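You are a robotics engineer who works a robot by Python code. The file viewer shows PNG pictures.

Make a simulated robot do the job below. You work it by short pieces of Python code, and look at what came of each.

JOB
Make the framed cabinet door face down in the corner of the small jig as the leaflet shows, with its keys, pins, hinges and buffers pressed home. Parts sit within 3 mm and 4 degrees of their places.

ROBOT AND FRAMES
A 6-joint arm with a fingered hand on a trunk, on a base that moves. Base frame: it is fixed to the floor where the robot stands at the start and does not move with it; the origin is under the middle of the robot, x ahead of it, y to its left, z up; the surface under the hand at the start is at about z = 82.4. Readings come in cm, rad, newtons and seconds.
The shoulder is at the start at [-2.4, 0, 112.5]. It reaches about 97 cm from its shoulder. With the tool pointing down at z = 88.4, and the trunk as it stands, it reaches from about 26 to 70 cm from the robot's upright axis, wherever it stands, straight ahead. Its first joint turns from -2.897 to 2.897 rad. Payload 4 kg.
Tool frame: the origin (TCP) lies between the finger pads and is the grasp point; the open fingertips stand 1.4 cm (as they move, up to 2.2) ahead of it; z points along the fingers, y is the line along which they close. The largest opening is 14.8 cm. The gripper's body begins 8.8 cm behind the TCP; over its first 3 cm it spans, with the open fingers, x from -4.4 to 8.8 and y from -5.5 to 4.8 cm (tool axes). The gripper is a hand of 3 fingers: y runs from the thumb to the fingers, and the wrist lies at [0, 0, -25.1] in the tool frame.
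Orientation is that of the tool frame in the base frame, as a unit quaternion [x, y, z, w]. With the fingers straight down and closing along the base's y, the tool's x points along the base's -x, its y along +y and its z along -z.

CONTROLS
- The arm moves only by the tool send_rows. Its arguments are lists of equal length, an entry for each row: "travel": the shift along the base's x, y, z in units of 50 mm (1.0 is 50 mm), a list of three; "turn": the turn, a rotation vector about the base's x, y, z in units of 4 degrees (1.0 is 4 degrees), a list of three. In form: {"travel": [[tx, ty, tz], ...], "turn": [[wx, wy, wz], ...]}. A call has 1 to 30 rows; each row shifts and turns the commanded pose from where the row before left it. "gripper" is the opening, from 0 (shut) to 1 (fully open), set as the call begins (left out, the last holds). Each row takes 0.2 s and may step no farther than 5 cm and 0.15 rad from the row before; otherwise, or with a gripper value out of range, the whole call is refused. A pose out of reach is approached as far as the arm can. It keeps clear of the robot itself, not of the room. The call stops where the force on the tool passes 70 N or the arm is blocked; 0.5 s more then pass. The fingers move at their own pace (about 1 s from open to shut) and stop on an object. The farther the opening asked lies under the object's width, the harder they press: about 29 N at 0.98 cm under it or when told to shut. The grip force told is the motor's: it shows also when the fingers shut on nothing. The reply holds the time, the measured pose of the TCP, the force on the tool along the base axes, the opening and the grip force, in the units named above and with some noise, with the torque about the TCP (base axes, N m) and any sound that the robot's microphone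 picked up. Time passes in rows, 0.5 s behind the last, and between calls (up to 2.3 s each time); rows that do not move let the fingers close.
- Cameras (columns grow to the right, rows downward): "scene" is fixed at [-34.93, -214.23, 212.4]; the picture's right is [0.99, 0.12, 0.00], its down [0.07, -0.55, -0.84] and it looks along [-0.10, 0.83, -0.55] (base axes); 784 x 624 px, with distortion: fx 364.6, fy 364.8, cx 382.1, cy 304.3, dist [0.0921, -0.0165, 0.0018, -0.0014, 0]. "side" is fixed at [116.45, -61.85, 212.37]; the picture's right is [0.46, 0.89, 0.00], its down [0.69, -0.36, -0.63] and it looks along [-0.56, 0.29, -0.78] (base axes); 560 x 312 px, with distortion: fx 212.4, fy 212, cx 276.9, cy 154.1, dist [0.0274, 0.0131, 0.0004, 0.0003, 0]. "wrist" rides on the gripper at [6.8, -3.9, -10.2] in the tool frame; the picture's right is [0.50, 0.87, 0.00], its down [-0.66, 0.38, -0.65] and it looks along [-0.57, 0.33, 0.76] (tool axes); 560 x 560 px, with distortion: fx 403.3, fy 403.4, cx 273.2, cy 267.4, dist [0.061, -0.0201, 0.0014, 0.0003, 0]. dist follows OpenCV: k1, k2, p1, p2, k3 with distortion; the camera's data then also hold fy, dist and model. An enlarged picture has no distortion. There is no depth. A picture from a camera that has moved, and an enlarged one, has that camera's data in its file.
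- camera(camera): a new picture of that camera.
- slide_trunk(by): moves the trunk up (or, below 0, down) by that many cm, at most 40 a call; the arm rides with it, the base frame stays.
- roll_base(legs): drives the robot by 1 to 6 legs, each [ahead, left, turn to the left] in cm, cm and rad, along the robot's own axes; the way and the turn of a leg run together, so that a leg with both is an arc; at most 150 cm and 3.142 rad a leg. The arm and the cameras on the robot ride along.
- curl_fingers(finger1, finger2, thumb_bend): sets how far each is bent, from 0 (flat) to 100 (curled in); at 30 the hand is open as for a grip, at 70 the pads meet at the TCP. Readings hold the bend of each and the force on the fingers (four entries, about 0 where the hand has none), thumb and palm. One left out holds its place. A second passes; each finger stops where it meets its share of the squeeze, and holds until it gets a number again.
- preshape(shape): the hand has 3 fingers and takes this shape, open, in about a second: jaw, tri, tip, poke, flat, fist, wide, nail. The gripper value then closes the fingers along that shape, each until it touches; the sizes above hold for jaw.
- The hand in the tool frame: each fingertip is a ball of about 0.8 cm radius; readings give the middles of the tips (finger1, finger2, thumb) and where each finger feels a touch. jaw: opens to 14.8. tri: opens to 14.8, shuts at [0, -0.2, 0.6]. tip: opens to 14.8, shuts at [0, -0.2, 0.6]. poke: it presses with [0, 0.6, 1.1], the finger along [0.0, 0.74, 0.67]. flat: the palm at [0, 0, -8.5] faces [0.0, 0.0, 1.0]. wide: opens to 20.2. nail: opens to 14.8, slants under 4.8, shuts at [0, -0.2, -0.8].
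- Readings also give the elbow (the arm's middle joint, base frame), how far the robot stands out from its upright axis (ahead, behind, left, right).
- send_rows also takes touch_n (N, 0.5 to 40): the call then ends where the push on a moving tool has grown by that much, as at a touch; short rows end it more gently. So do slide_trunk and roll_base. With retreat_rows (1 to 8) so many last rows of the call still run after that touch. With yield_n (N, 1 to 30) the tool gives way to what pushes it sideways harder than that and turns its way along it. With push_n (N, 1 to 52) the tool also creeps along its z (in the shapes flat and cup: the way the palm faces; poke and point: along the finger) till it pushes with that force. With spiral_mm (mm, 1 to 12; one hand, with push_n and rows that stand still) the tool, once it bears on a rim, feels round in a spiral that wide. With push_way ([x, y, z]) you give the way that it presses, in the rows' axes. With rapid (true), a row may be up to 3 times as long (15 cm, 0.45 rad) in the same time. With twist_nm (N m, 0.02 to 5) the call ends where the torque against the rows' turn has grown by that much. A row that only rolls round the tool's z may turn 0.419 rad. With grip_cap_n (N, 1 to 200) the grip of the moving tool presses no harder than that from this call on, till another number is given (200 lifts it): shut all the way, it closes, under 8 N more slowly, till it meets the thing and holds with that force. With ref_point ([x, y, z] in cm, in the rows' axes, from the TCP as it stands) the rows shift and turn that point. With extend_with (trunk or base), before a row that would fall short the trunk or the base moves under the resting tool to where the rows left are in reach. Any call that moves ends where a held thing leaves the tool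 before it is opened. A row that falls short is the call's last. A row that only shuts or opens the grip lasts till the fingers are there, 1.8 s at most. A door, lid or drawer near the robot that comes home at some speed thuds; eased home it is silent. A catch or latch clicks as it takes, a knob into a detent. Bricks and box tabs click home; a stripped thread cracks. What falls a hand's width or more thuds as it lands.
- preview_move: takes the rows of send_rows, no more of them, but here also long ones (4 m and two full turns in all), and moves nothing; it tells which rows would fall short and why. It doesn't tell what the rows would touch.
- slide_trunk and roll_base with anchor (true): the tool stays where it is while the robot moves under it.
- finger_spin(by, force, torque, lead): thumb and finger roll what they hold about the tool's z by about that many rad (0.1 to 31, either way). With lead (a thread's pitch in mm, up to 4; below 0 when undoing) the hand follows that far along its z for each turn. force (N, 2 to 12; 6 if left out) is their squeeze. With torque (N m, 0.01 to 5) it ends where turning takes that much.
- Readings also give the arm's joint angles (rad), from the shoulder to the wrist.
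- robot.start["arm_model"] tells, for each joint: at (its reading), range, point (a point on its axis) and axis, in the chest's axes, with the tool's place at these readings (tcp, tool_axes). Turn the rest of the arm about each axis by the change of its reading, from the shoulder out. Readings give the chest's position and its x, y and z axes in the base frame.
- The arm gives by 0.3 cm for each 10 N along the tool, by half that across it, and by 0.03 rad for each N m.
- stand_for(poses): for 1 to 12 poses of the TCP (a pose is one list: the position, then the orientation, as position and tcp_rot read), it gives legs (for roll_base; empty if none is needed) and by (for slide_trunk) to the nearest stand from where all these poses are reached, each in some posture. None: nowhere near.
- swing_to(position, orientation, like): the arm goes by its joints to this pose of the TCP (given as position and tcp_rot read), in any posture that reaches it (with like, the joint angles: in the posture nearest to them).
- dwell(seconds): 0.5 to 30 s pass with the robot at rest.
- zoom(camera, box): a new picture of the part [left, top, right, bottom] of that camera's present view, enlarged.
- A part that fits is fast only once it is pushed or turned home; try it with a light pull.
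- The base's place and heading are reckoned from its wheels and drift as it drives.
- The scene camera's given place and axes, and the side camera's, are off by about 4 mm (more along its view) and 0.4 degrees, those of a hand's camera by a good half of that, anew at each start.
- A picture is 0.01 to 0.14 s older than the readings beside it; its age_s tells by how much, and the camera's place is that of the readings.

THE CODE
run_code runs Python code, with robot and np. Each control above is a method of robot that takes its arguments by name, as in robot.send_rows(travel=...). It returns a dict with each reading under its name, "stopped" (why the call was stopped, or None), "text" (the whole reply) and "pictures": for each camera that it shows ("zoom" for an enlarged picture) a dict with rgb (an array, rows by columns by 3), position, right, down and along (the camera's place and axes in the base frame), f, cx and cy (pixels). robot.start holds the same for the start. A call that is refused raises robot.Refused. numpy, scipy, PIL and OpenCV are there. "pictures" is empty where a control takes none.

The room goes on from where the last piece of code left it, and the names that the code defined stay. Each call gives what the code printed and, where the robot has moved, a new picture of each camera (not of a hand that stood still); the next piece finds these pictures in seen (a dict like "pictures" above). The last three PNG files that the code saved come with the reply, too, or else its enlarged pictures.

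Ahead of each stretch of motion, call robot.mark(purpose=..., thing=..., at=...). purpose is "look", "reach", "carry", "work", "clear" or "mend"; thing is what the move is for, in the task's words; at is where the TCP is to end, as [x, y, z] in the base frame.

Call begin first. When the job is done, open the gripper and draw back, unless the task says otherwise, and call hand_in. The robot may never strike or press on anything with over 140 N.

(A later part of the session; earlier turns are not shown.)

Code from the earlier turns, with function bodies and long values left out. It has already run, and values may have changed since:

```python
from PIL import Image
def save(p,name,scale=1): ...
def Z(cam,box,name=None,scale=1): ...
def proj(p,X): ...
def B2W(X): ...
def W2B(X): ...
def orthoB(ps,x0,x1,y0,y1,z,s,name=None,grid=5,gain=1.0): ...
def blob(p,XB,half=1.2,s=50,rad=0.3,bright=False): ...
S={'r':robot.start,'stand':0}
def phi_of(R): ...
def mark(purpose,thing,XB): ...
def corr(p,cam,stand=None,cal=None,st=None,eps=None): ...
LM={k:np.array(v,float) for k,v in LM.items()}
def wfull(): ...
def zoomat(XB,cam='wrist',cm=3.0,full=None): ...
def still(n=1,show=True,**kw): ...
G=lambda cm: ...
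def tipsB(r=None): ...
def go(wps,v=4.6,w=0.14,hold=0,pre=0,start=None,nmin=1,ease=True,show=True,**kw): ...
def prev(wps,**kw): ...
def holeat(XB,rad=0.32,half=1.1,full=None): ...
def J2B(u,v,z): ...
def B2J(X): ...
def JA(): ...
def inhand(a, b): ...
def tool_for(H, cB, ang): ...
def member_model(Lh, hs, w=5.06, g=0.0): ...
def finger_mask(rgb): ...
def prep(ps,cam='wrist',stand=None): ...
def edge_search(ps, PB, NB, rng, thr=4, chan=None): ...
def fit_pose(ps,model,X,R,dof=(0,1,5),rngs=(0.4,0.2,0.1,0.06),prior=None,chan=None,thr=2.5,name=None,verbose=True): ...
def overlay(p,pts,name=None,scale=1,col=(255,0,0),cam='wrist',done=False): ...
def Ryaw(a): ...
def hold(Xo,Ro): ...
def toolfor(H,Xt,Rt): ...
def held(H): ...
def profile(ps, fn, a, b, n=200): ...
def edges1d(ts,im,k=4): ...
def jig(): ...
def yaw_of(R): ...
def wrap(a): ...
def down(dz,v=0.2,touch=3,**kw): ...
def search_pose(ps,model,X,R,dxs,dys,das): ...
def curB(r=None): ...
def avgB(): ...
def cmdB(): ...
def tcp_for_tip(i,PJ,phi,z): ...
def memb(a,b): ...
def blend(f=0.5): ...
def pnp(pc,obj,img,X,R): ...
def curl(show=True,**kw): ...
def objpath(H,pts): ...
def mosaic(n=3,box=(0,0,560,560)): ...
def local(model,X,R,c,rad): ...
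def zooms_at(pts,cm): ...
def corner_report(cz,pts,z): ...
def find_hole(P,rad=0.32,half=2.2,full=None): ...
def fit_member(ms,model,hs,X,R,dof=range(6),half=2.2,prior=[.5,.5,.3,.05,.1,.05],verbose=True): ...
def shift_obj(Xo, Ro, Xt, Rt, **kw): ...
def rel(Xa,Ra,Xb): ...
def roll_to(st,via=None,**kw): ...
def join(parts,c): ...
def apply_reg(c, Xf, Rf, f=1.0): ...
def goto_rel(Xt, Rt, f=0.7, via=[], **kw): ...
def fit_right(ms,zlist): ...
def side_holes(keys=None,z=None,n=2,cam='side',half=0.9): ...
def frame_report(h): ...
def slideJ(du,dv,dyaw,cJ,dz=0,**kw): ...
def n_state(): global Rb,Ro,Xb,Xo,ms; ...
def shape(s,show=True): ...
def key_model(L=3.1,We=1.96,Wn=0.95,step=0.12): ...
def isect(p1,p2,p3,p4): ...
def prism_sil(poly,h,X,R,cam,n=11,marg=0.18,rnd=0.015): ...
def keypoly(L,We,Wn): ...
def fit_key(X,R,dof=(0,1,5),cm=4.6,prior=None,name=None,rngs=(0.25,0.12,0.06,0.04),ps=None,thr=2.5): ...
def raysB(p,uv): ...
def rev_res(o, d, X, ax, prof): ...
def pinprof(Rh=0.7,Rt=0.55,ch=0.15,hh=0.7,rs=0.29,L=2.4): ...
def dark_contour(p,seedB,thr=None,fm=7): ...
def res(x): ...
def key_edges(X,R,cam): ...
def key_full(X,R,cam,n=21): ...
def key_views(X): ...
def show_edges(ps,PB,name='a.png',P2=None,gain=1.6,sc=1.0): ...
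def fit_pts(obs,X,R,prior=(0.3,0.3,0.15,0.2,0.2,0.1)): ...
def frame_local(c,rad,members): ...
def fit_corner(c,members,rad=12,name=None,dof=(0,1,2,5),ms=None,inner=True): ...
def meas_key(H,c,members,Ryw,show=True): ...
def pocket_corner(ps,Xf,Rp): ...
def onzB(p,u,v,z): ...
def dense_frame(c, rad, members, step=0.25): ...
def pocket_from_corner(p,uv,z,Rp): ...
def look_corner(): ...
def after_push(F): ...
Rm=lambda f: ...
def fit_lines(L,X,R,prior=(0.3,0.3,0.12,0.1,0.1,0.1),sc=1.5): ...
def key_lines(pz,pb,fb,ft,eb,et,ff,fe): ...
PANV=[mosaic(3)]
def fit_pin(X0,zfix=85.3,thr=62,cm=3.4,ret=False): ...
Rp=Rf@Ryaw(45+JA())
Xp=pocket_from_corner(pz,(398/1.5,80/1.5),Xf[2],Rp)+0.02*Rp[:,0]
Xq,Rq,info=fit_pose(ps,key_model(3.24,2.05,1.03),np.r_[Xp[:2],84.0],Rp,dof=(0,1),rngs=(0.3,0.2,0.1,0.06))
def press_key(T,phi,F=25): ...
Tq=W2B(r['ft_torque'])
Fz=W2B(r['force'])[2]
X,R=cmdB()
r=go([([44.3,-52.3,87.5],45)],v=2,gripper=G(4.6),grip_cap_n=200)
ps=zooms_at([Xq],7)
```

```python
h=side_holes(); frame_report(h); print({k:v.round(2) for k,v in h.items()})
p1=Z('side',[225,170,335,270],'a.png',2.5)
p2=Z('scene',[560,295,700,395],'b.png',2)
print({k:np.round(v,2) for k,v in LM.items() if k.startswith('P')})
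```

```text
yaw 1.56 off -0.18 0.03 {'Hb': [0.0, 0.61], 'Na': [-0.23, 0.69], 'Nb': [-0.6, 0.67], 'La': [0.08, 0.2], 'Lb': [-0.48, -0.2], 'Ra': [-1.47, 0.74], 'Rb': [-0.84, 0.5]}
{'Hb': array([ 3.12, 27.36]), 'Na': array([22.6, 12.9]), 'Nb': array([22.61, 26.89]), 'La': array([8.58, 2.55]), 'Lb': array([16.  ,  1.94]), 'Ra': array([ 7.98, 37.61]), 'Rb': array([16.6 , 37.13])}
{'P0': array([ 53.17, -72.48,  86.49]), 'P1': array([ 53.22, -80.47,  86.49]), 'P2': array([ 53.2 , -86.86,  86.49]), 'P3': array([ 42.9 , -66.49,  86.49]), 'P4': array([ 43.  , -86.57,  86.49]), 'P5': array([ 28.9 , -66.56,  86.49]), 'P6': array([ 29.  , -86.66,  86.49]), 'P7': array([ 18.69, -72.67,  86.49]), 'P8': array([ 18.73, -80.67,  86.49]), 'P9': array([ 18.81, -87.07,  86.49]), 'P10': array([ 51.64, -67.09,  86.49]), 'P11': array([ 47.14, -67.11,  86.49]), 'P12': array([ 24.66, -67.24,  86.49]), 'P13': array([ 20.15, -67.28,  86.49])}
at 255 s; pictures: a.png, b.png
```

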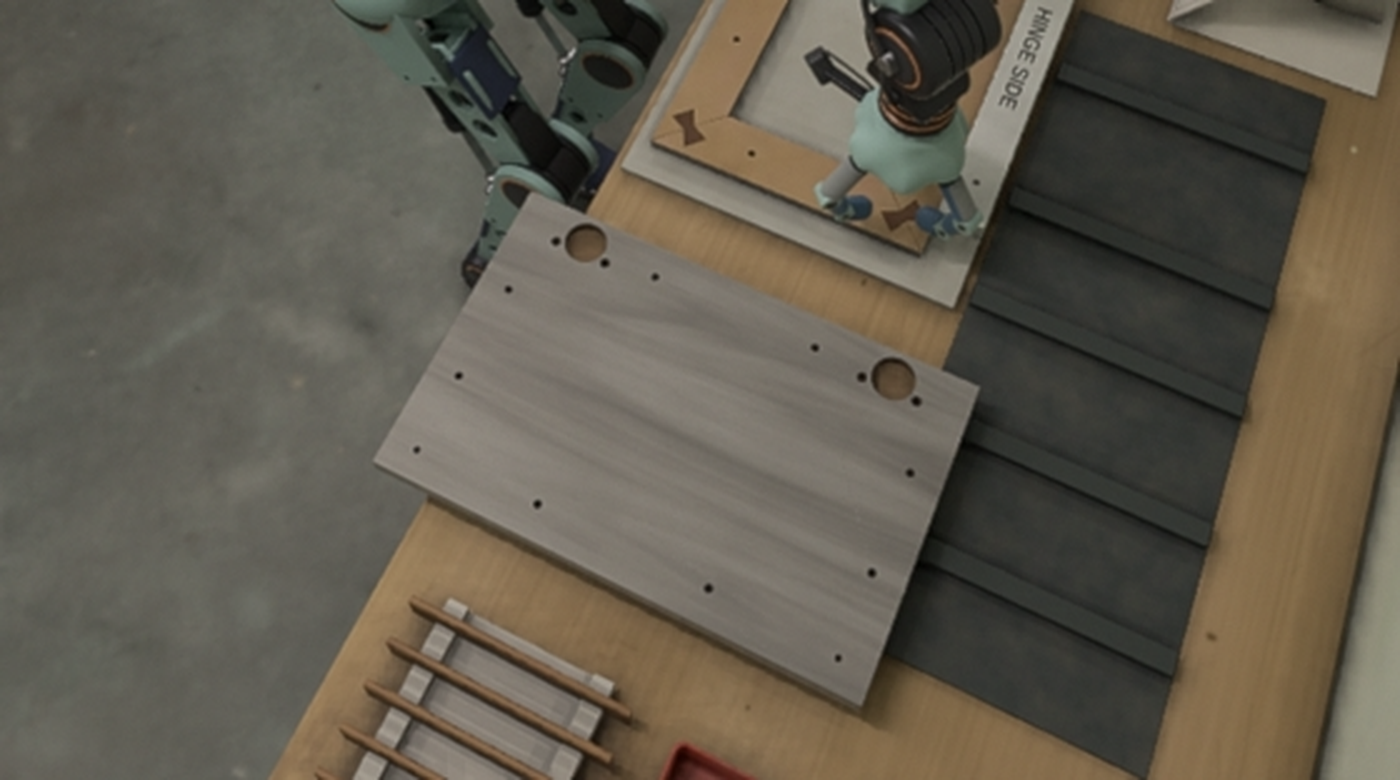

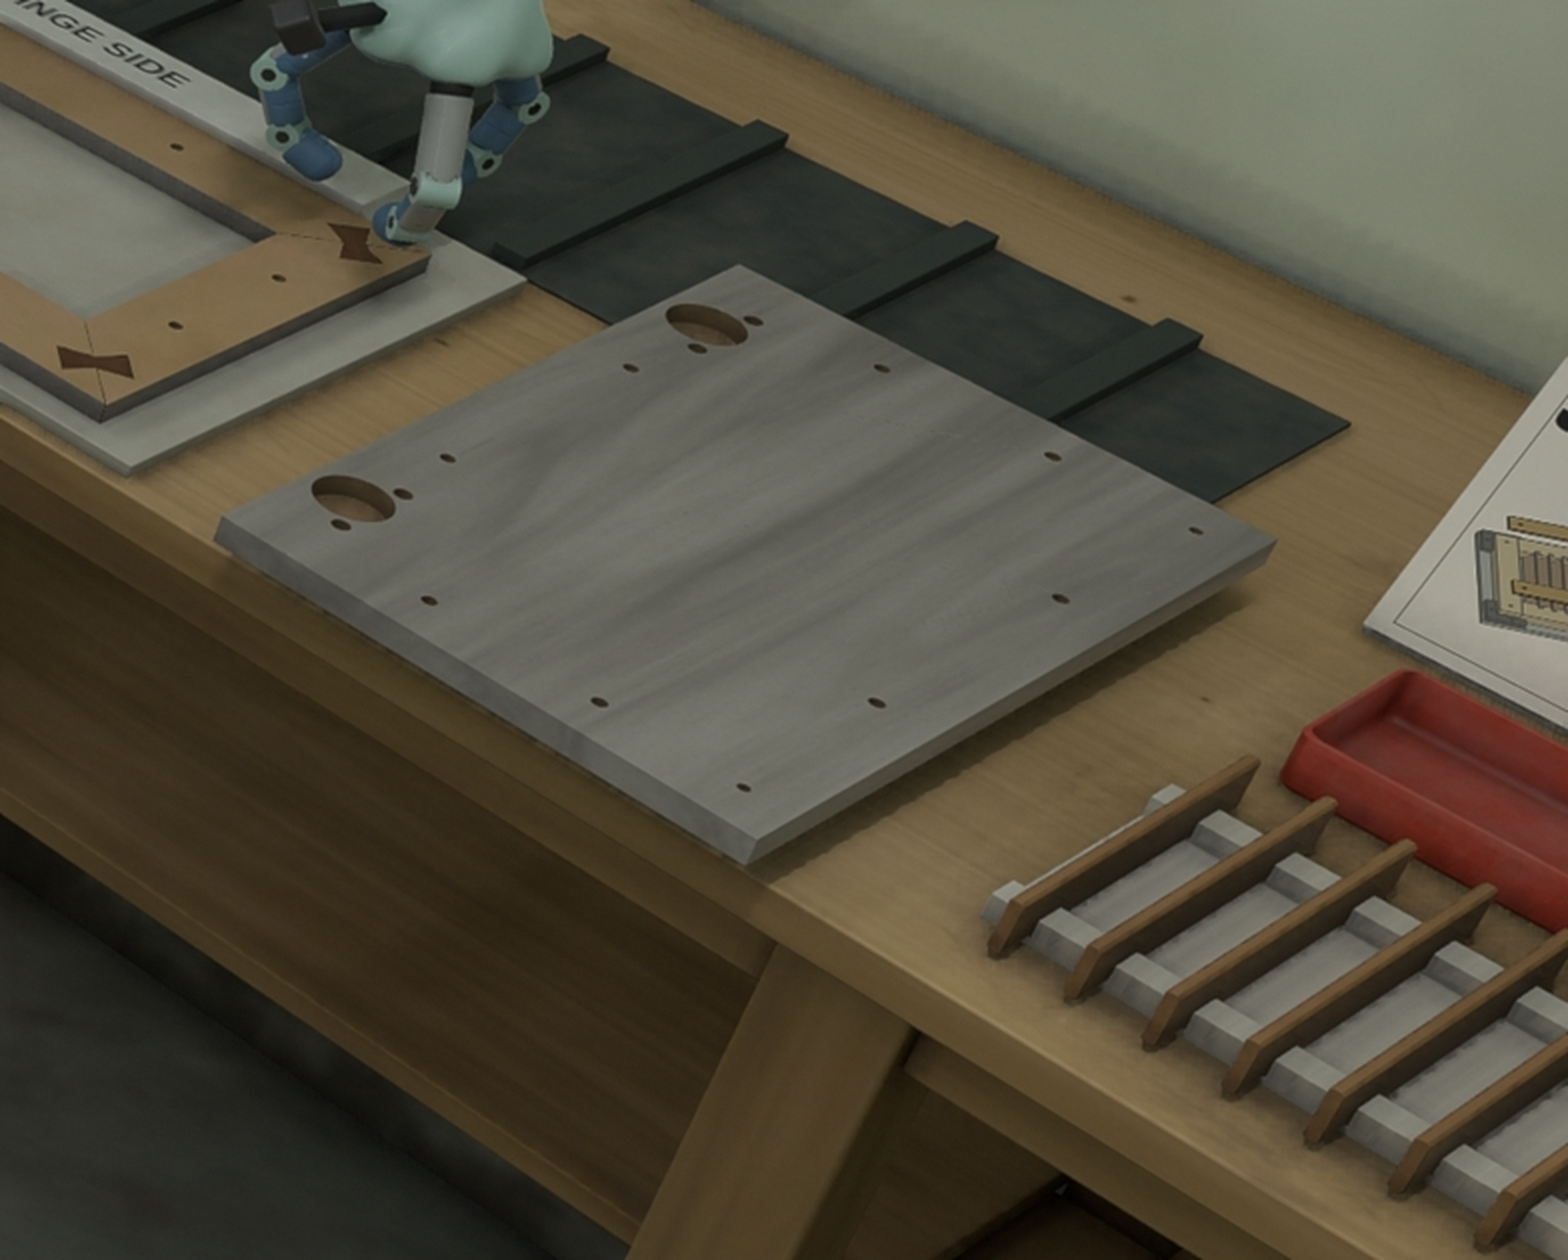

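```python
a=orthoB(PANV[0],18,44,-78,-56,82.25,40,None,grid=2,gain=2.6)
msn=mosaic(3); b=orthoB(msn,36,62,-78,-56,82.25,40,None,grid=2,gain=2.6)
Image.fromarray(np.hstack([a,b])).save('a.png')
print(W2B(PANV[0][0]['position']),W2B(msn[0]['position']))
p=Z('wrist',[0,250,220,470]); save(np.clip(p['rgb']*2.0,0,255).astype(np.uint8),'b.png',1.6)
```

```text
[ 26.48536352 -44.39528182  94.75409139] [ 37.16475239 -50.06784497  97.46699226]
at 255 s; pictures: a.png, b.png
```

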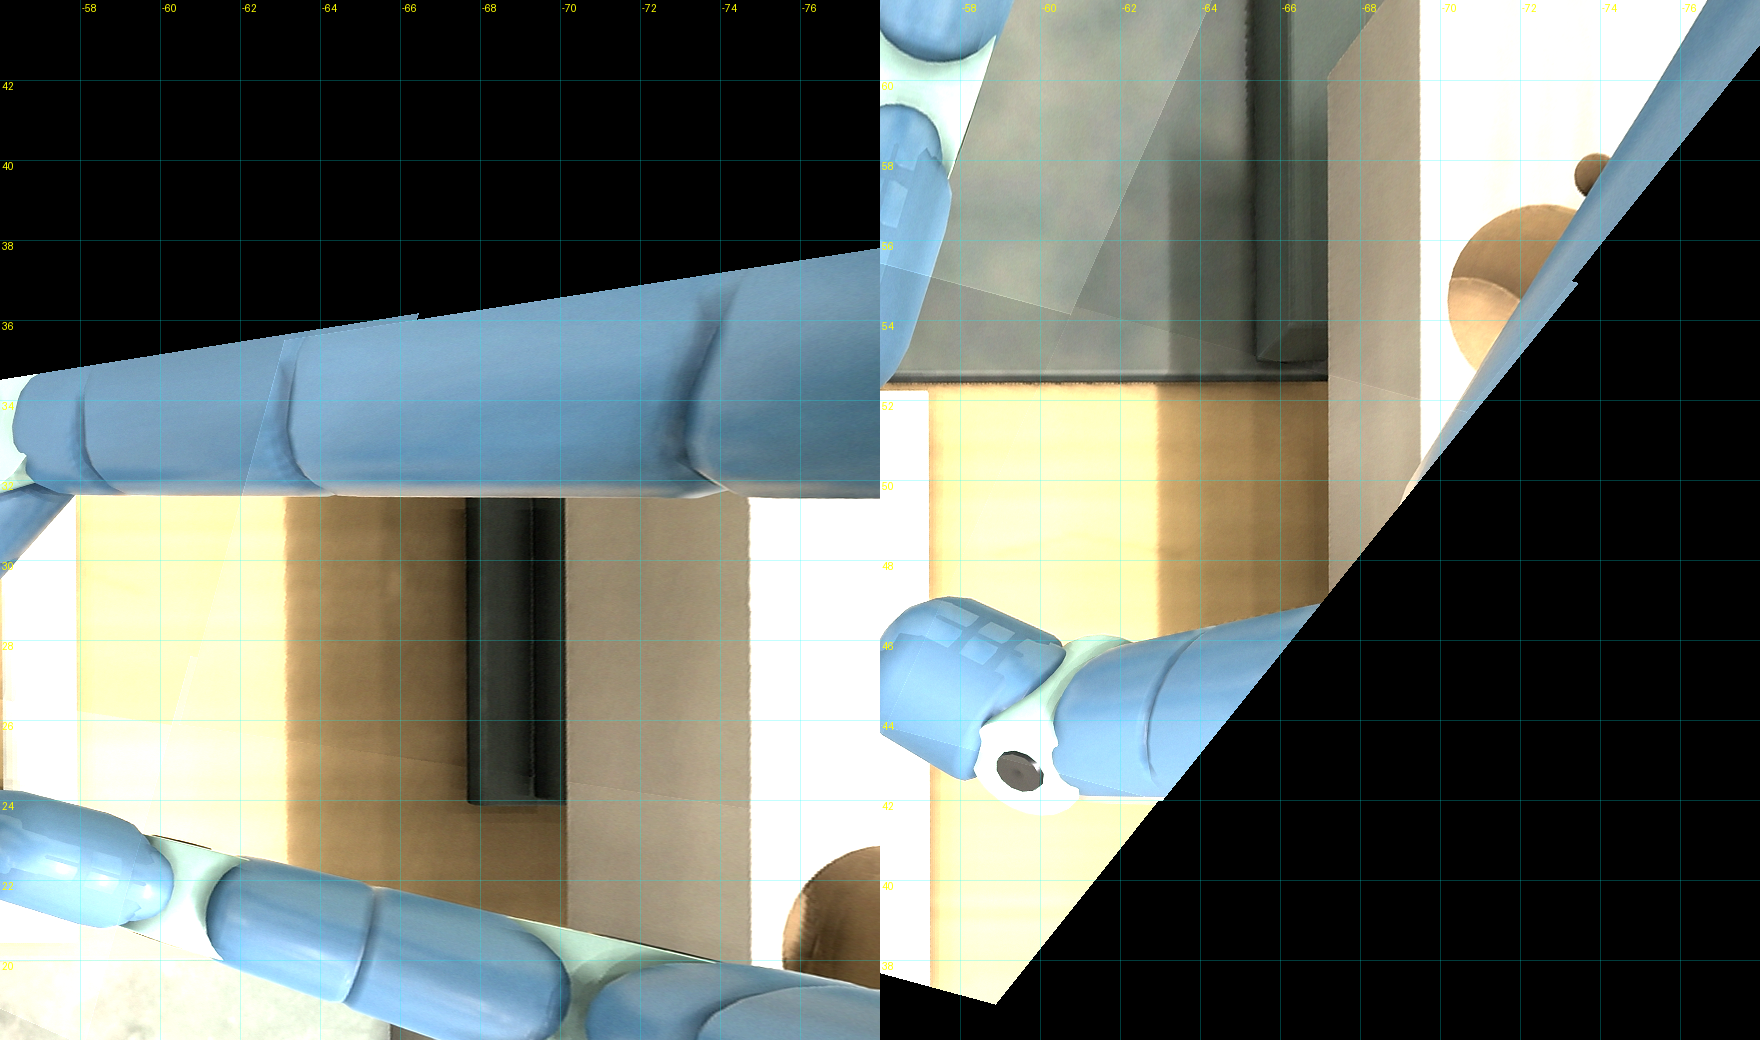

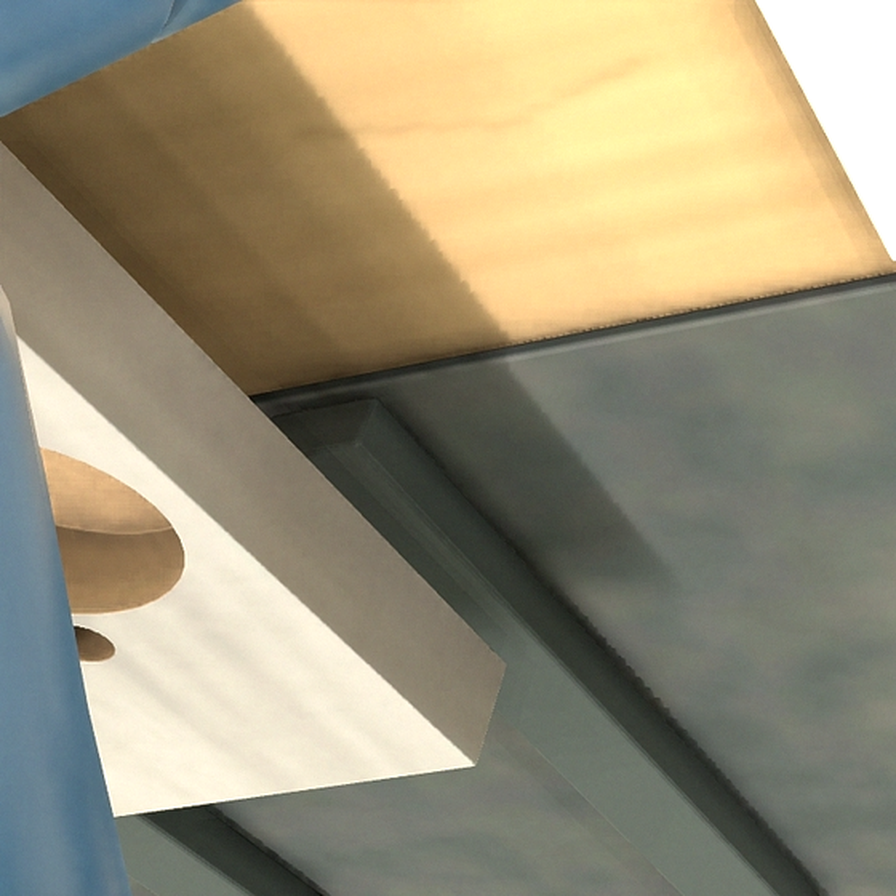

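```python
pS=corr(Z('side',[245,238,290,263]),'side'); pC=corr(Z('scene',[640,352,690,392]),'scene')
save(pS,'a.png',2.4); save(pC,'b.png',1.8); print(pS['rgb'].shape,pC['rgb'].shape)
```

```text
(312, 560, 3) (630, 784, 3)
at 255 s; pictures: a.png, b.png
```

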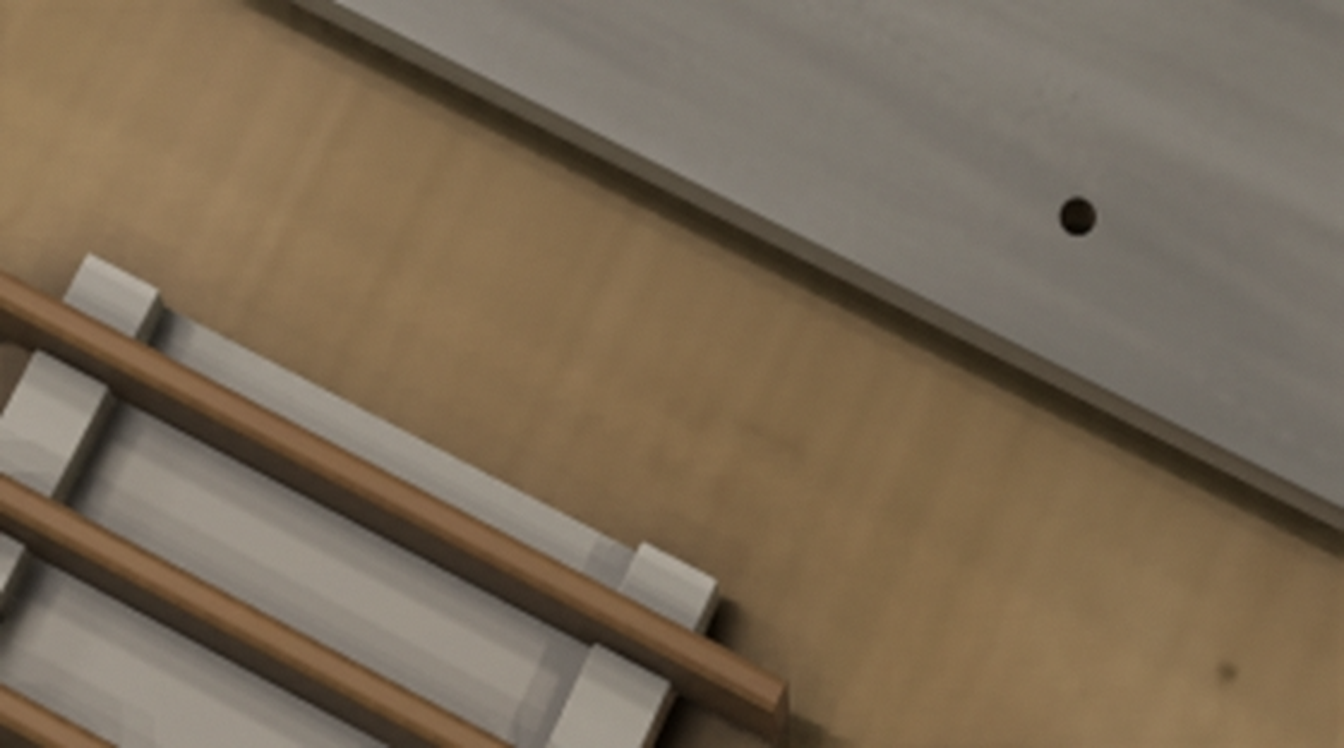

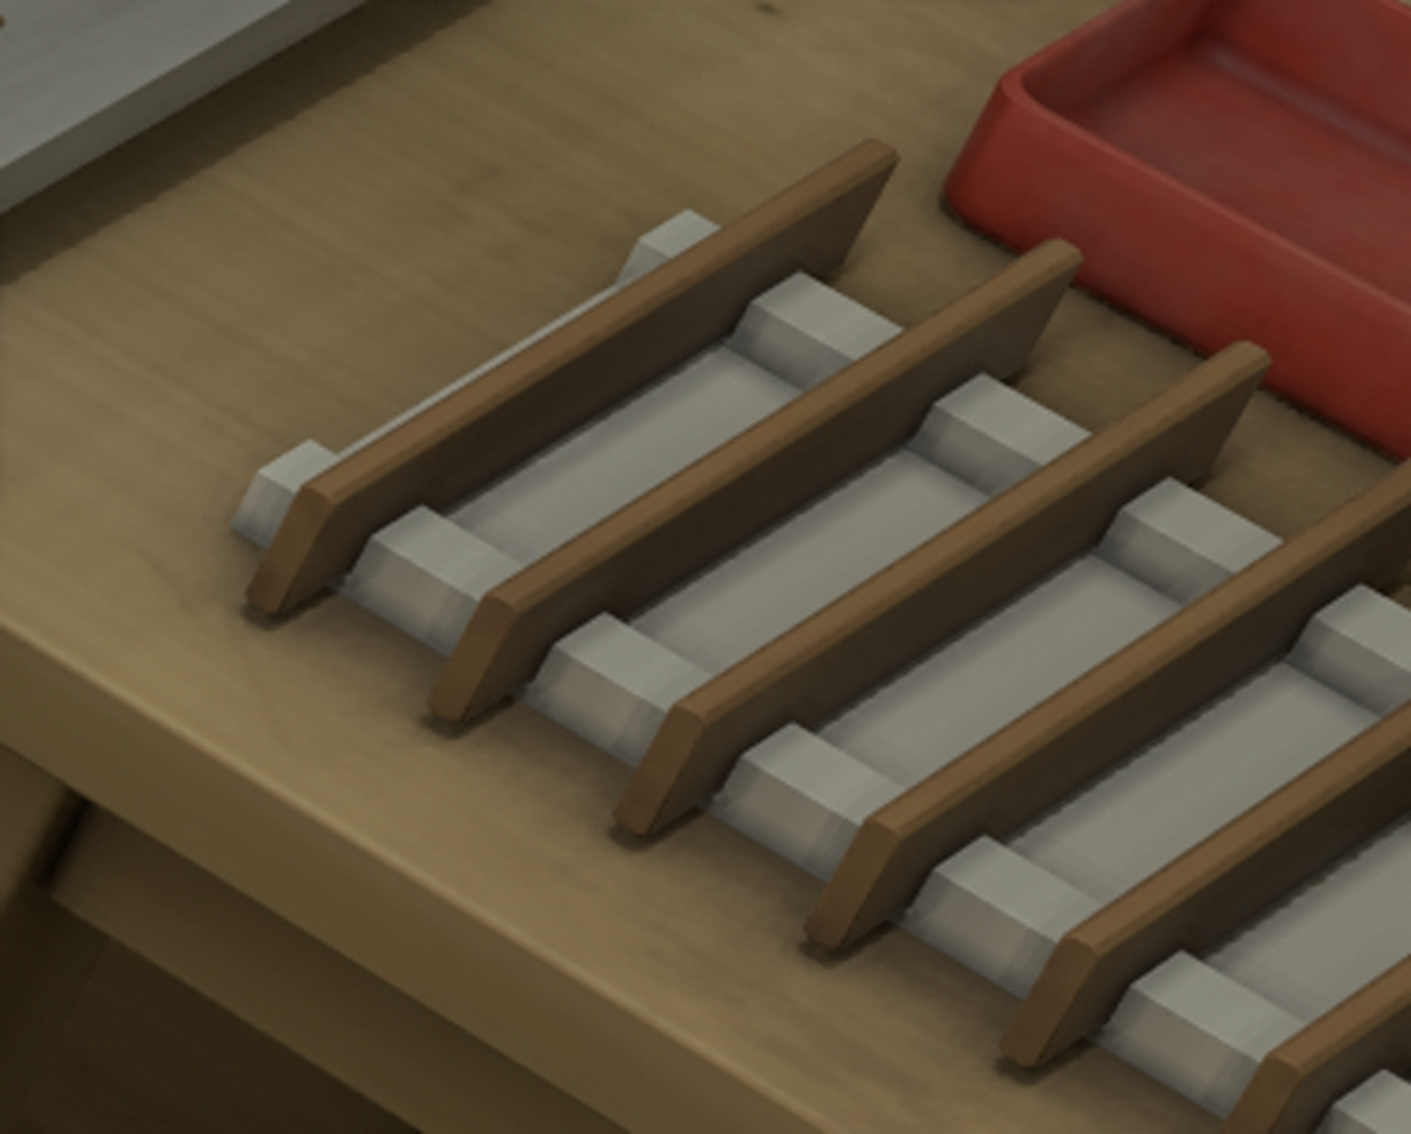

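```python
def tri2(a,b):
    (p,uv,s),(q,uw,t)=a,b; o1,d1=raysB(p,[np.array(uv)/s]); o2,d2=raysB(q,[np.array(uw)/t]); d1=d1[0];d2=d2[0]
    x=np.linalg.lstsq(np.c_[d1,-d2],o2-o1,rcond=None)[0]; A=o1+x[0]*d1;Bq=o2+x[1]*d2; return ((A+Bq)/2).round(2),round(np.linalg.norm(A-Bq),2)
print('block near-left',tri2((pS,(90,254),2.4),(pC,(258,472),1.8)))
print('block far-left',tri2((pS,(718,583),2.4),(pC,(688,210),1.8)))
print('slat far top left',tri2((pS,(786,683),2.4),(pC,(872,139),1.8)))
print('stain',tri2((pS,(1227,672),2.4),(pC,(767,8),1.8)))
# panel pose from both fixed cameras
PANH={'P0':(36.85+0.2,8.6),}
for k in ['P0','P1','P2','P3','P4','P5','P6','P7','P8','P9']:
    o=[]
    for cam in ('side','scene'):
        p=zoomat(LM[k],cam=cam,cm=3); q=corr(p,cam); b=blob(q,LM[k],half=0.9,rad=0.32); o.append(raysB(q,[proj(q,B2W(b[0]))]))
    x=np.linalg.lstsq(np.c_[o[0][1][0],-o[1][1][0]],o[1][0]-o[0][0],rcond=None)[0]; A=o[0][0]+x[0]*o[0][1][0]; Bq=o[1][0]+x[1]*o[1][1][0]; print(k,((A+Bq)/2).round(2),np.linalg.norm(A-Bq).round(2))
```

```text
block near-left (array([ 25.84, -94.65,  83.29]), np.float64(0.02))
block far-left (array([ 39.39, -94.61,  83.31]), np.float64(0.03))
slat far top left (array([ 41.51, -95.94,  85.1 ]), np.float64(0.01))
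stain (array([ 48.51, -91.6 ,  81.98]), np.float64(0.01))
P0 [ 53.16 -72.48  86.5 ] 0.0
P1 [ 53.19 -80.49  86.5 ] 0.01
P2 [ 53.19 -86.87  86.48] 0.01
P3 [ 42.88 -66.5   86.5 ] 0.0
P4 [ 43.   -86.57  86.48] 0.02
P5 [ 28.9  -66.56  86.5 ] 0.01
P6 [ 28.99 -86.67  86.5 ] 0.02
P7 [ 18.69 -72.68  86.49] 0.0
P8 [ 18.74 -80.67  86.48] 0.01
P9 [ 18.82 -87.07  86.48] 0.0
at 255 s; pictures: 1767_zoom.png, 1769_zoom.png, 1771_zoom.png
```

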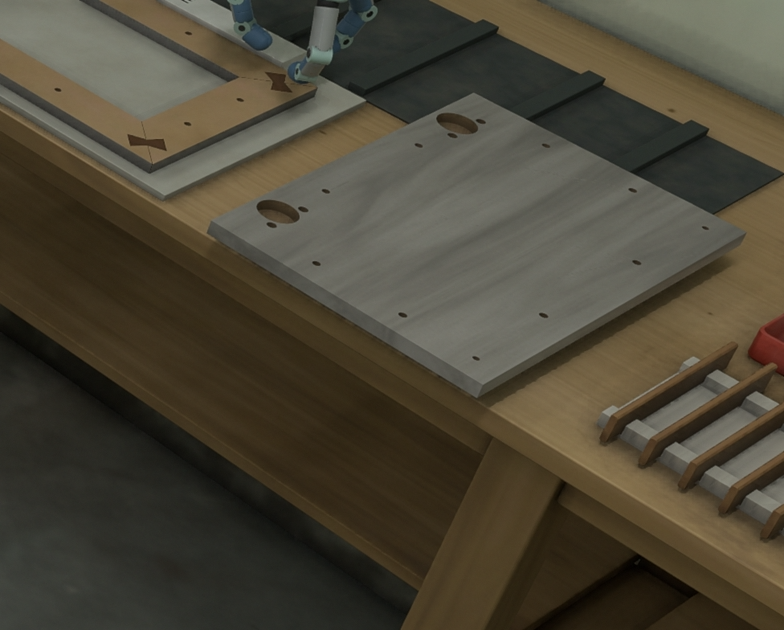

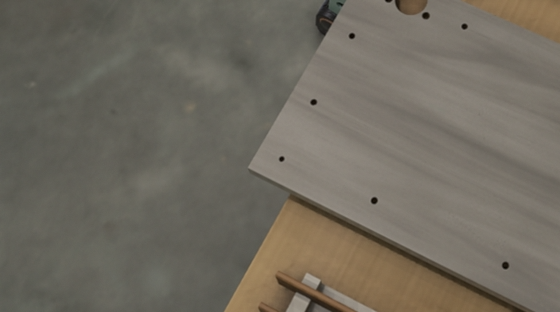

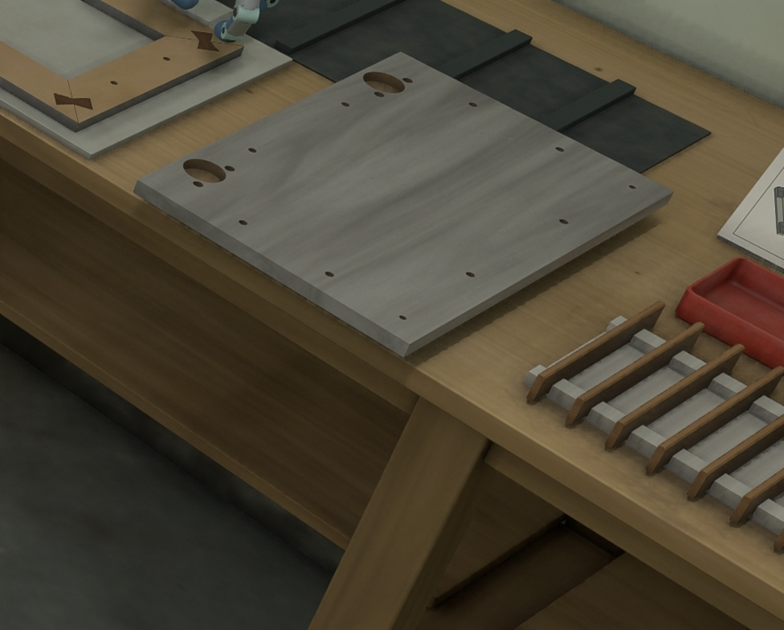

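```python
PC0=np.mean([LM[k] for k in ('P0','P1','P7','P8')],0); PY0=np.degrees(np.arctan2(*((LM['P0']+LM['P1']-LM['P7']-LM['P8'])[[1,0]]))); print(PC0,PY0)
PL={k:(Ryaw(PY0).T@(LM[k]-PC0)).round(2) for k in LM if k.startswith('P') and k[1:].isdigit()}; print(PL)
CUP=np.array([-13.5,10.3]); TT=np.array([0,-8.15,0.62]); TF2=np.array([-7.08,4.1,0.62]); TF1=np.array([7.05,4.05,0.62])
R2d=lambda a: np.array([[np.cos(np.radians(a)),-np.sin(np.radians(a))],[np.sin(np.radians(a)),np.cos(np.radians(a))]])
def pose_from_tips(T,F2,z1):
    # tip middles of thumb and finger2, and the height of finger1
    u=F2-T; u/=np.linalg.norm(u); n=np.cross([0,0,1.],u); n/=np.linalg.norm(n); w=np.cross(u,n)
    ul=(TF2-TT)/np.linalg.norm(TF2-TT); v=TF1-TT; al=v@ul; nl=v-al*ul; h=np.linalg.norm(nl); nl/=h
    s=np.clip((z1-T[2]-al*u[2])/(h*w[2]),-1,1); n2=np.sqrt(1-s*s)*n+s*w
    R=np.c_[u,n2,np.cross(u,n2)]@np.c_[ul,nl,np.cross(ul,nl)].T; return T-R@TT,R
def hand_for(c,th,delta,zt,z2,gap=0.75):
    # delta: thumb offset from the cup's middle in panel axes; zt,z2: lowest points of the tips
    t=CUP+delta; D=np.linalg.norm(TF2-TT); b=12.6+gap; f=np.array([t[0]+np.sqrt(D*D-(b-t[1])**2-(zt-z2)**2),b])
    T=np.r_[c+R2d(th)@t,zt+0.8]; F=np.r_[c+R2d(th)@f,z2+0.8]; return pose_from_tips(T,F,max(zt,z2)+0.8+0.2)
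def hitch_dir(v,om,th,rho=11.5):
    F=R2d(th).T@np.array(v,float); M=rho**2*om; k=1/np.sqrt(F@F+M*M/rho**2); F=F*k; M=M*k
    N2=max(0,-(M-(CUP[0]*F[1]-CUP[1]*F[0]))/14.0); F1=F+[0,N2]; return F1/np.linalg.norm(F1),N2,np.linalg.norm(F1)
from scipy.interpolate import PchipInterpolator
pth=PchipInterpolator([0,20,40,57,75,90],[[PC0[0],PC0[1]],[35,-73.7],[34,-71.4],[33.3,-70.9],[32.9,-70.9],[32.7,-70.7]])
for a in (0,10,20,30,40,50,60,70,80,90):
    c=pth(a); d,N2,F1=hitch_dir(pth(a,1),-np.radians(1),PY0-a); X,R=hand_for(c,PY0-a,d,85.5,85.5)
    print(a,c.round(1),d.round(2),round(N2,2),round(F1,2),X.round(1),round(phi_of(R),1),'corner',(c+R2d(PY0-a)@[19.8,-12.6]).round(1))
print(hitch_dir([0,1],0,-90))
X,R=hand_for(np.array([32.7,-36]),-89.7,hitch_dir([0,1],0,-90)[0],84.5,84.55); print(X,phi_of(R),X+R@TF1)
```

```text
[ 35.95050328 -76.57133422  86.48843221] 0.3325407586753456
{'P0': array([17.24,  4.  ,  0.  ]), 'P1': array([17.24, -4.  , -0.  ]), 'P2': array([ 17.19, -10.39,  -0.  ]), 'P3': array([ 7.  , 10.04,  0.  ]), 'P4': array([  6.99, -10.04,  -0.  ]), 'P5': array([-6.99, 10.05,  0.  ]), 'P6': array([ -7.01, -10.05,  -0.  ]), 'P7': array([-17.24,   4.  ,   0.  ]), 'P8': array([-17.24,  -4.  ,  -0.  ]), 'P9': array([-17.2, -10.4,   0. ]), 'P10': array([15.75,  9.39,  0.  ]), 'P11': array([11.25,  9.39,  0.  ]), 'P12': array([-11.24,   9.4 ,   0.  ]), 'P13': array([-15.75,   9.38,   0.  ])}
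0 [ 36.  -76.6] [-0.22  0.98] 0.18 0.8 [ 28.5 -60.3  87. ] 38.8 corner [ 55.8 -89.1]
10 [ 35.5 -75.1] [-0.3   0.95] 0.35 0.93 [ 30.9 -57.7  87. ] 28.9 corner [ 52.9 -90.8]
20 [ 35.  -73.7] [-0.36  0.93] 0.54 1.03 [ 33.4 -55.8  87. ] 19.0 corner [ 49.4 -92.2]
30 [ 34.5 -72.3] [-0.4   0.92] 0.66 1.11 [ 36.  -54.4  87. ] 9.0 corner [ 45.5 -93.1]
40 [ 34.  -71.4] [-0.29  0.96] 0.97 1.05 [ 38.7 -54.1  87. ] -1.1 corner [ 41.2 -93.7]
50 [ 33.6 -71. ] [-0.24  0.97] 1.03 0.99 [ 41.2 -54.8  87. ] -11.2 corner [ 36.8 -94.3]
60 [ 33.2 -70.9] [-0.08  1.  ] 0.97 0.86 [ 43.7 -56.4  87. ] -21.3 corner [ 32.3 -94.4]
70 [ 33.  -70.9] [-0.04  1.  ] 0.93 0.84 [ 45.8 -58.5  87. ] -31.3 corner [ 28.1 -93.8]
80 [ 32.8 -70.9] [-0.08  1.  ] 0.93 0.87 [ 47.6 -60.9  87. ] -41.3 corner [ 24.  -92.6]
90 [ 32.7 -70.7] [-0.11  0.99] 0.93 0.89 [ 49.  -63.4  87. ] -51.3 corner [ 20.2 -90.6]
(array([-0.80548946,  0.5926101 ]), np.float64(0.7357142857142858), np.float64(1.2414811759362612))
[ 48.77957156 -27.85053609  86.02003268] -49.674958491114275 [ 56.78534344 -26.37537986  85.55      ]
at 255 s; pictures: none, as the robot has not moved
```

```python
X0,R0=hand_for(PC0[:2],PY0,np.array([-0.1,0.45]),85.5,85.5,gap=1.35)
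mark('reach','panel',X0)
r=go([([42,-53.5,89.3],44),(X0+[0,0,2.4],R0)],v=[2,4],gripper=1,hold=1)
h=side_holes(); print({k:v.round(2) for k,v in h.items()})
h2=side_holes(cam='scene'); print({k:v.round(2) for k,v in h2.items()})
p=Z('scene',[572,318,612,350],'a.png',1.4)
```

```text
t 257.0 stop None | B [ 28.23 -60.26  89.48] phi 43.80 zax [-0.007  0.012 -1.   ]  err [0.02 0.05 0.09] [-3.5  3.4  6.4] F [0.2 0.1 0.3] T [ 0.02 -0.03 -0.01] w 14.75 gf 0.0
   tips [[7.15, 4.06, 0.53], [-7.13, 4.1, 0.58], [0.05, -8.15, 0.58]] ff [0.0, 0.0, 0.0, 0.0, 0.0, 0.1] bend [30.0, 30.0, 30.0] q [0.702, 0.522, 0.0, 1.904, 0.154, 0.634, -1.583]
{'Ha': array([ 2.56, 12.8 ]), 'Hb': array([ 2.56, 26.79]), 'Na': array([22.6, 12.9]), 'La': array([8.58, 2.54]), 'Lb': array([16.56,  2.58]), 'Ra': array([ 8.59, 37.11]), 'Rb': array([16.59, 37.12])}
{'Ha': array([ 2.67, 12.81]), 'Hb': array([ 2.68, 26.8 ]), 'Na': array([22.72, 12.88]), 'Nb': array([22.72, 26.87]), 'La': array([8.7 , 2.55]), 'Lb': array([16.67,  2.58]), 'Ra': array([ 8.73, 37.12]), 'Rb': array([16.7 , 37.11])}
at 257 s; pictures: scene, wrist, side, a.png
```

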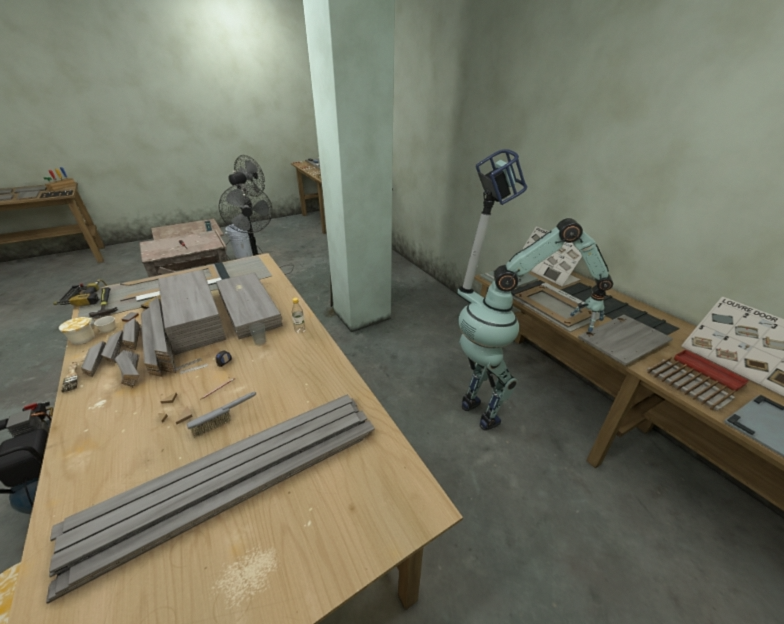

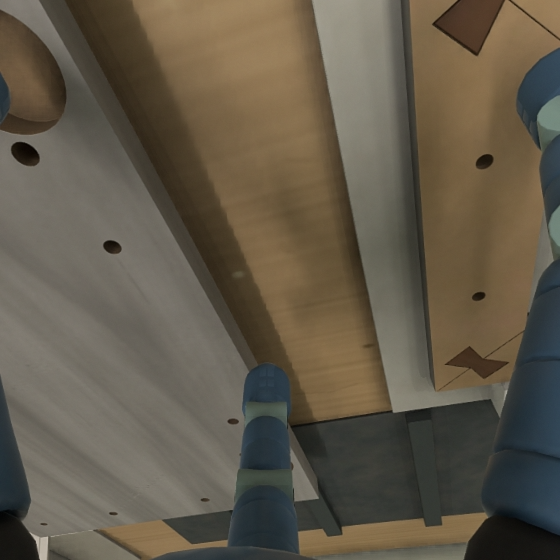

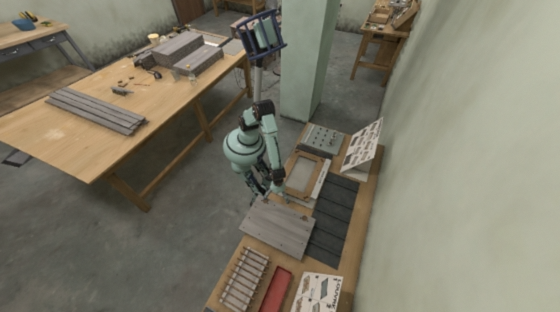

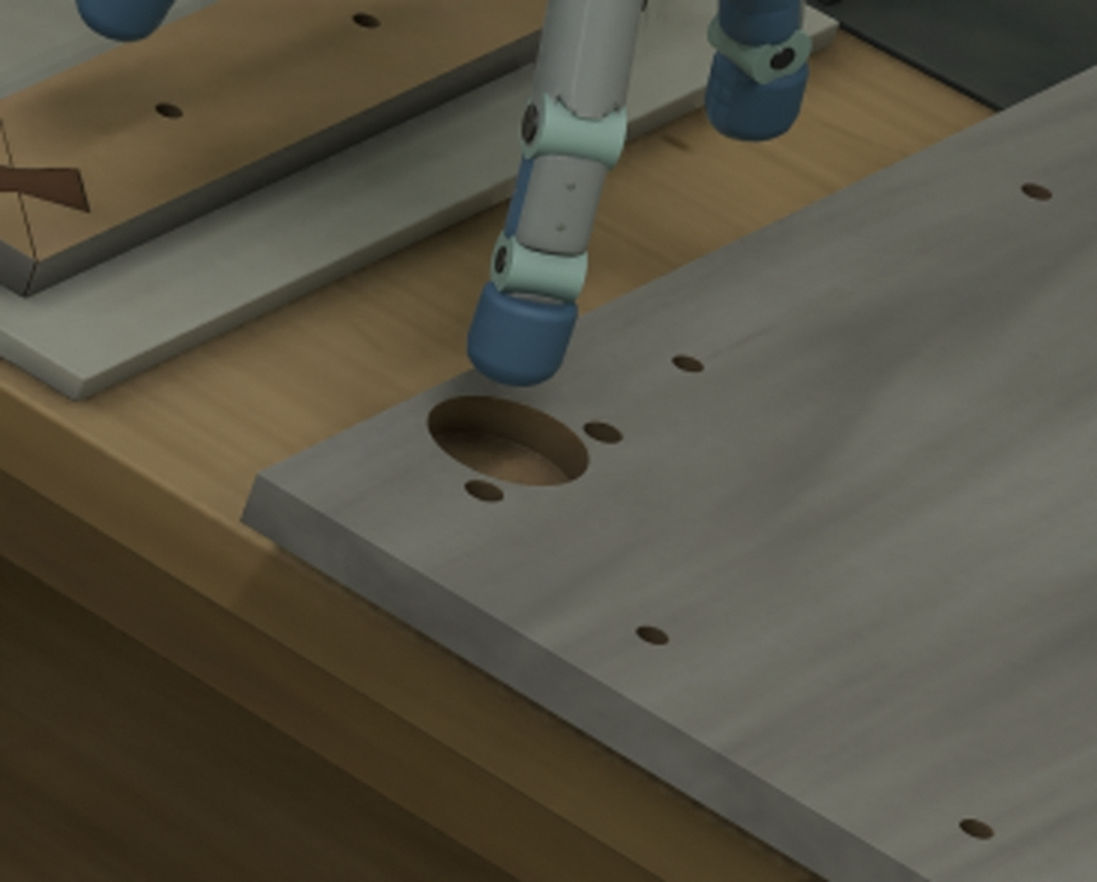

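```python
FH={**h,'Nb':np.array([22.61,26.89])}
full=wfull(); a=holeat(LM['P12'],rad=0.4,full=full); b=holeat(LM['P5'],full=full); print(a,LM['P12'],b,LM['P5'])
```

```text
None [ 24.6580407  -67.23622194  86.48881248] (array([ 29.01192307, -66.85144774,  86.48891751]), np.float64(0.6862984674976971), ({'position': array([ 51.84125188, -33.71568367,  99.45618389]), 'right': array([-0.35235333,  0.93583034,  0.00828938]), 'down': array([0.71674495, 0.26414804, 0.64537004]), 'along': array([ 0.60176724,  0.23333966, -0.76382511]), 'f': 2441.9, 'cx': 1218.8, 'cy': 430.0, 'age_s': 0.122, 'rgb': array([[[117, 111, 104],
        [119, 114, 105],
        [118, 114, 103],
        ...,
        [ 73,  67,  55],
        [ 74,  68,  57],
        [ 73,  67,  57]],

       [[118, 113, 105],
        [118, 113, 104],
        [117, 113, 103],
        ...,
        [ 74,  66,  56],
        [ 74,  68,  58],
        [ 74,  68,  58]],

       [[118, 114, 106],
        [119, 115, 106],
        [118, 113, 104],
        ...,
        [ 74,  67,  57],
        [ 75,  69,  58],
        [ 74,  67,  56]],

       ...,

       [[111, 107,  97],
        [112, 108,  98],
        [110, 106,  97],
        ...,
        [126, 120, 111],
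        [125, 119, 110],
        [127, 121, 113]],

       [[110, 107,  97],
        [111, 107,  98],
        [111, 107,  98],
        ...,
        [127, 121, 112],
        [125, 119, 111],
        [127, 121, 112]],

       [[110, 107,  98],
        [112, 109,  99],
        [111, 108,  99],
        ...,
        [127, 122, 112],
        [126, 121, 112],
        [127, 121, 113]]], shape=(560, 560, 3), dtype=uint8)}, np.float64(252.75066583718922), np.float64(307.13793837291047))) [ 28.89807262 -66.5638871   86.48891751]
at 257 s; pictures: 1811_zoom.png, 1812_zoom.png
```

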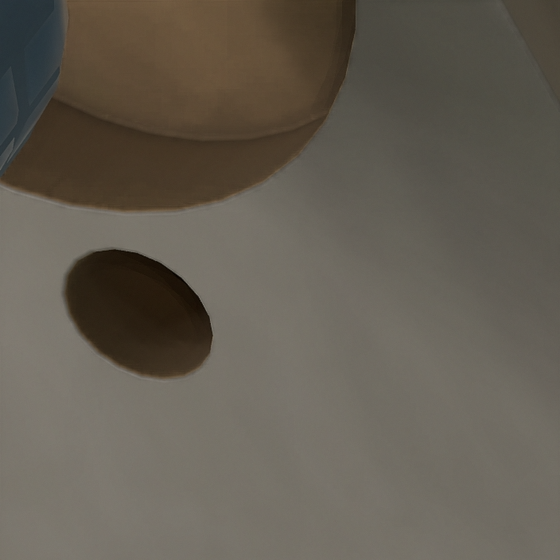

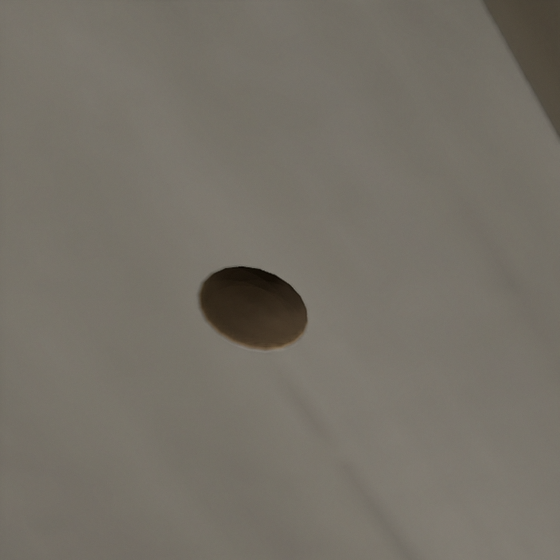

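```python
X,R=cmdB()
r=go([(X0+[0,-0.18,0.75],R0)],v=0.8)
r=down(1.4,v=0.15,touch=2)
print(tipsB().round(2))
p=Z('scene',[572,318,612,350],'a.png',1.4)
```

```text
t 258.1 stop None | B [ 28.4  -60.49  87.97] phi 43.78 zax [-0.009  0.012 -1.   ]  err [ 0.19 -0.01  0.23] [-3.7  5.2  6.2] F [-0.7 -0.4  0.5] T [0.07 0.05 0.02] w 14.75 gf 0.0
   tips [[7.15, 4.06, 0.53], [-7.13, 4.1, 0.58], [0.05, -8.15, 0.58]] ff [0.0, 0.1, 0.1, 0.0, 0.0, 0.0] bend [30.0, 30.0, 30.0] q [0.698, 0.56, 0.0, 1.897, 0.155, 0.606, -1.585]
t 260.8 stop stopped in row 10: the force on the tool changed by as much as was asked; the commanded pose now lies on the row's line, as far along as the tool got | B [ 28.32 -60.38  86.51] phi 43.75 zax [-0.015  0.01  -1.   ]  F [0.5 0.2 0.4] T [-0.07  0.05 -0.02] w 14.75 gf 0.0
   tips [[7.15, 4.06, 0.53], [-7.13, 4.1, 0.58], [0.05, -8.15, 0.58]] ff [0.0, 0.0, 0.0, 0.0, 1.0, 0.0] bend [30.0, 30.0, 30.0] q [0.696, 0.588, 0.0, 1.895, 0.155, 0.578, -1.583]
   >> touch: [-, -, [-0.02, -8.24, 1.31]]
   >> stopped in row 10: the force on the tool changed by as much as was asked; the commanded pose now lies on the row's line, as far along as the tool got
[[ 26.3  -52.4   86.09]
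 [ 36.2  -62.69  85.79]
 [ 22.39 -65.97  85.96]]
at 261 s; pictures: scene, wrist, side, a.png
```

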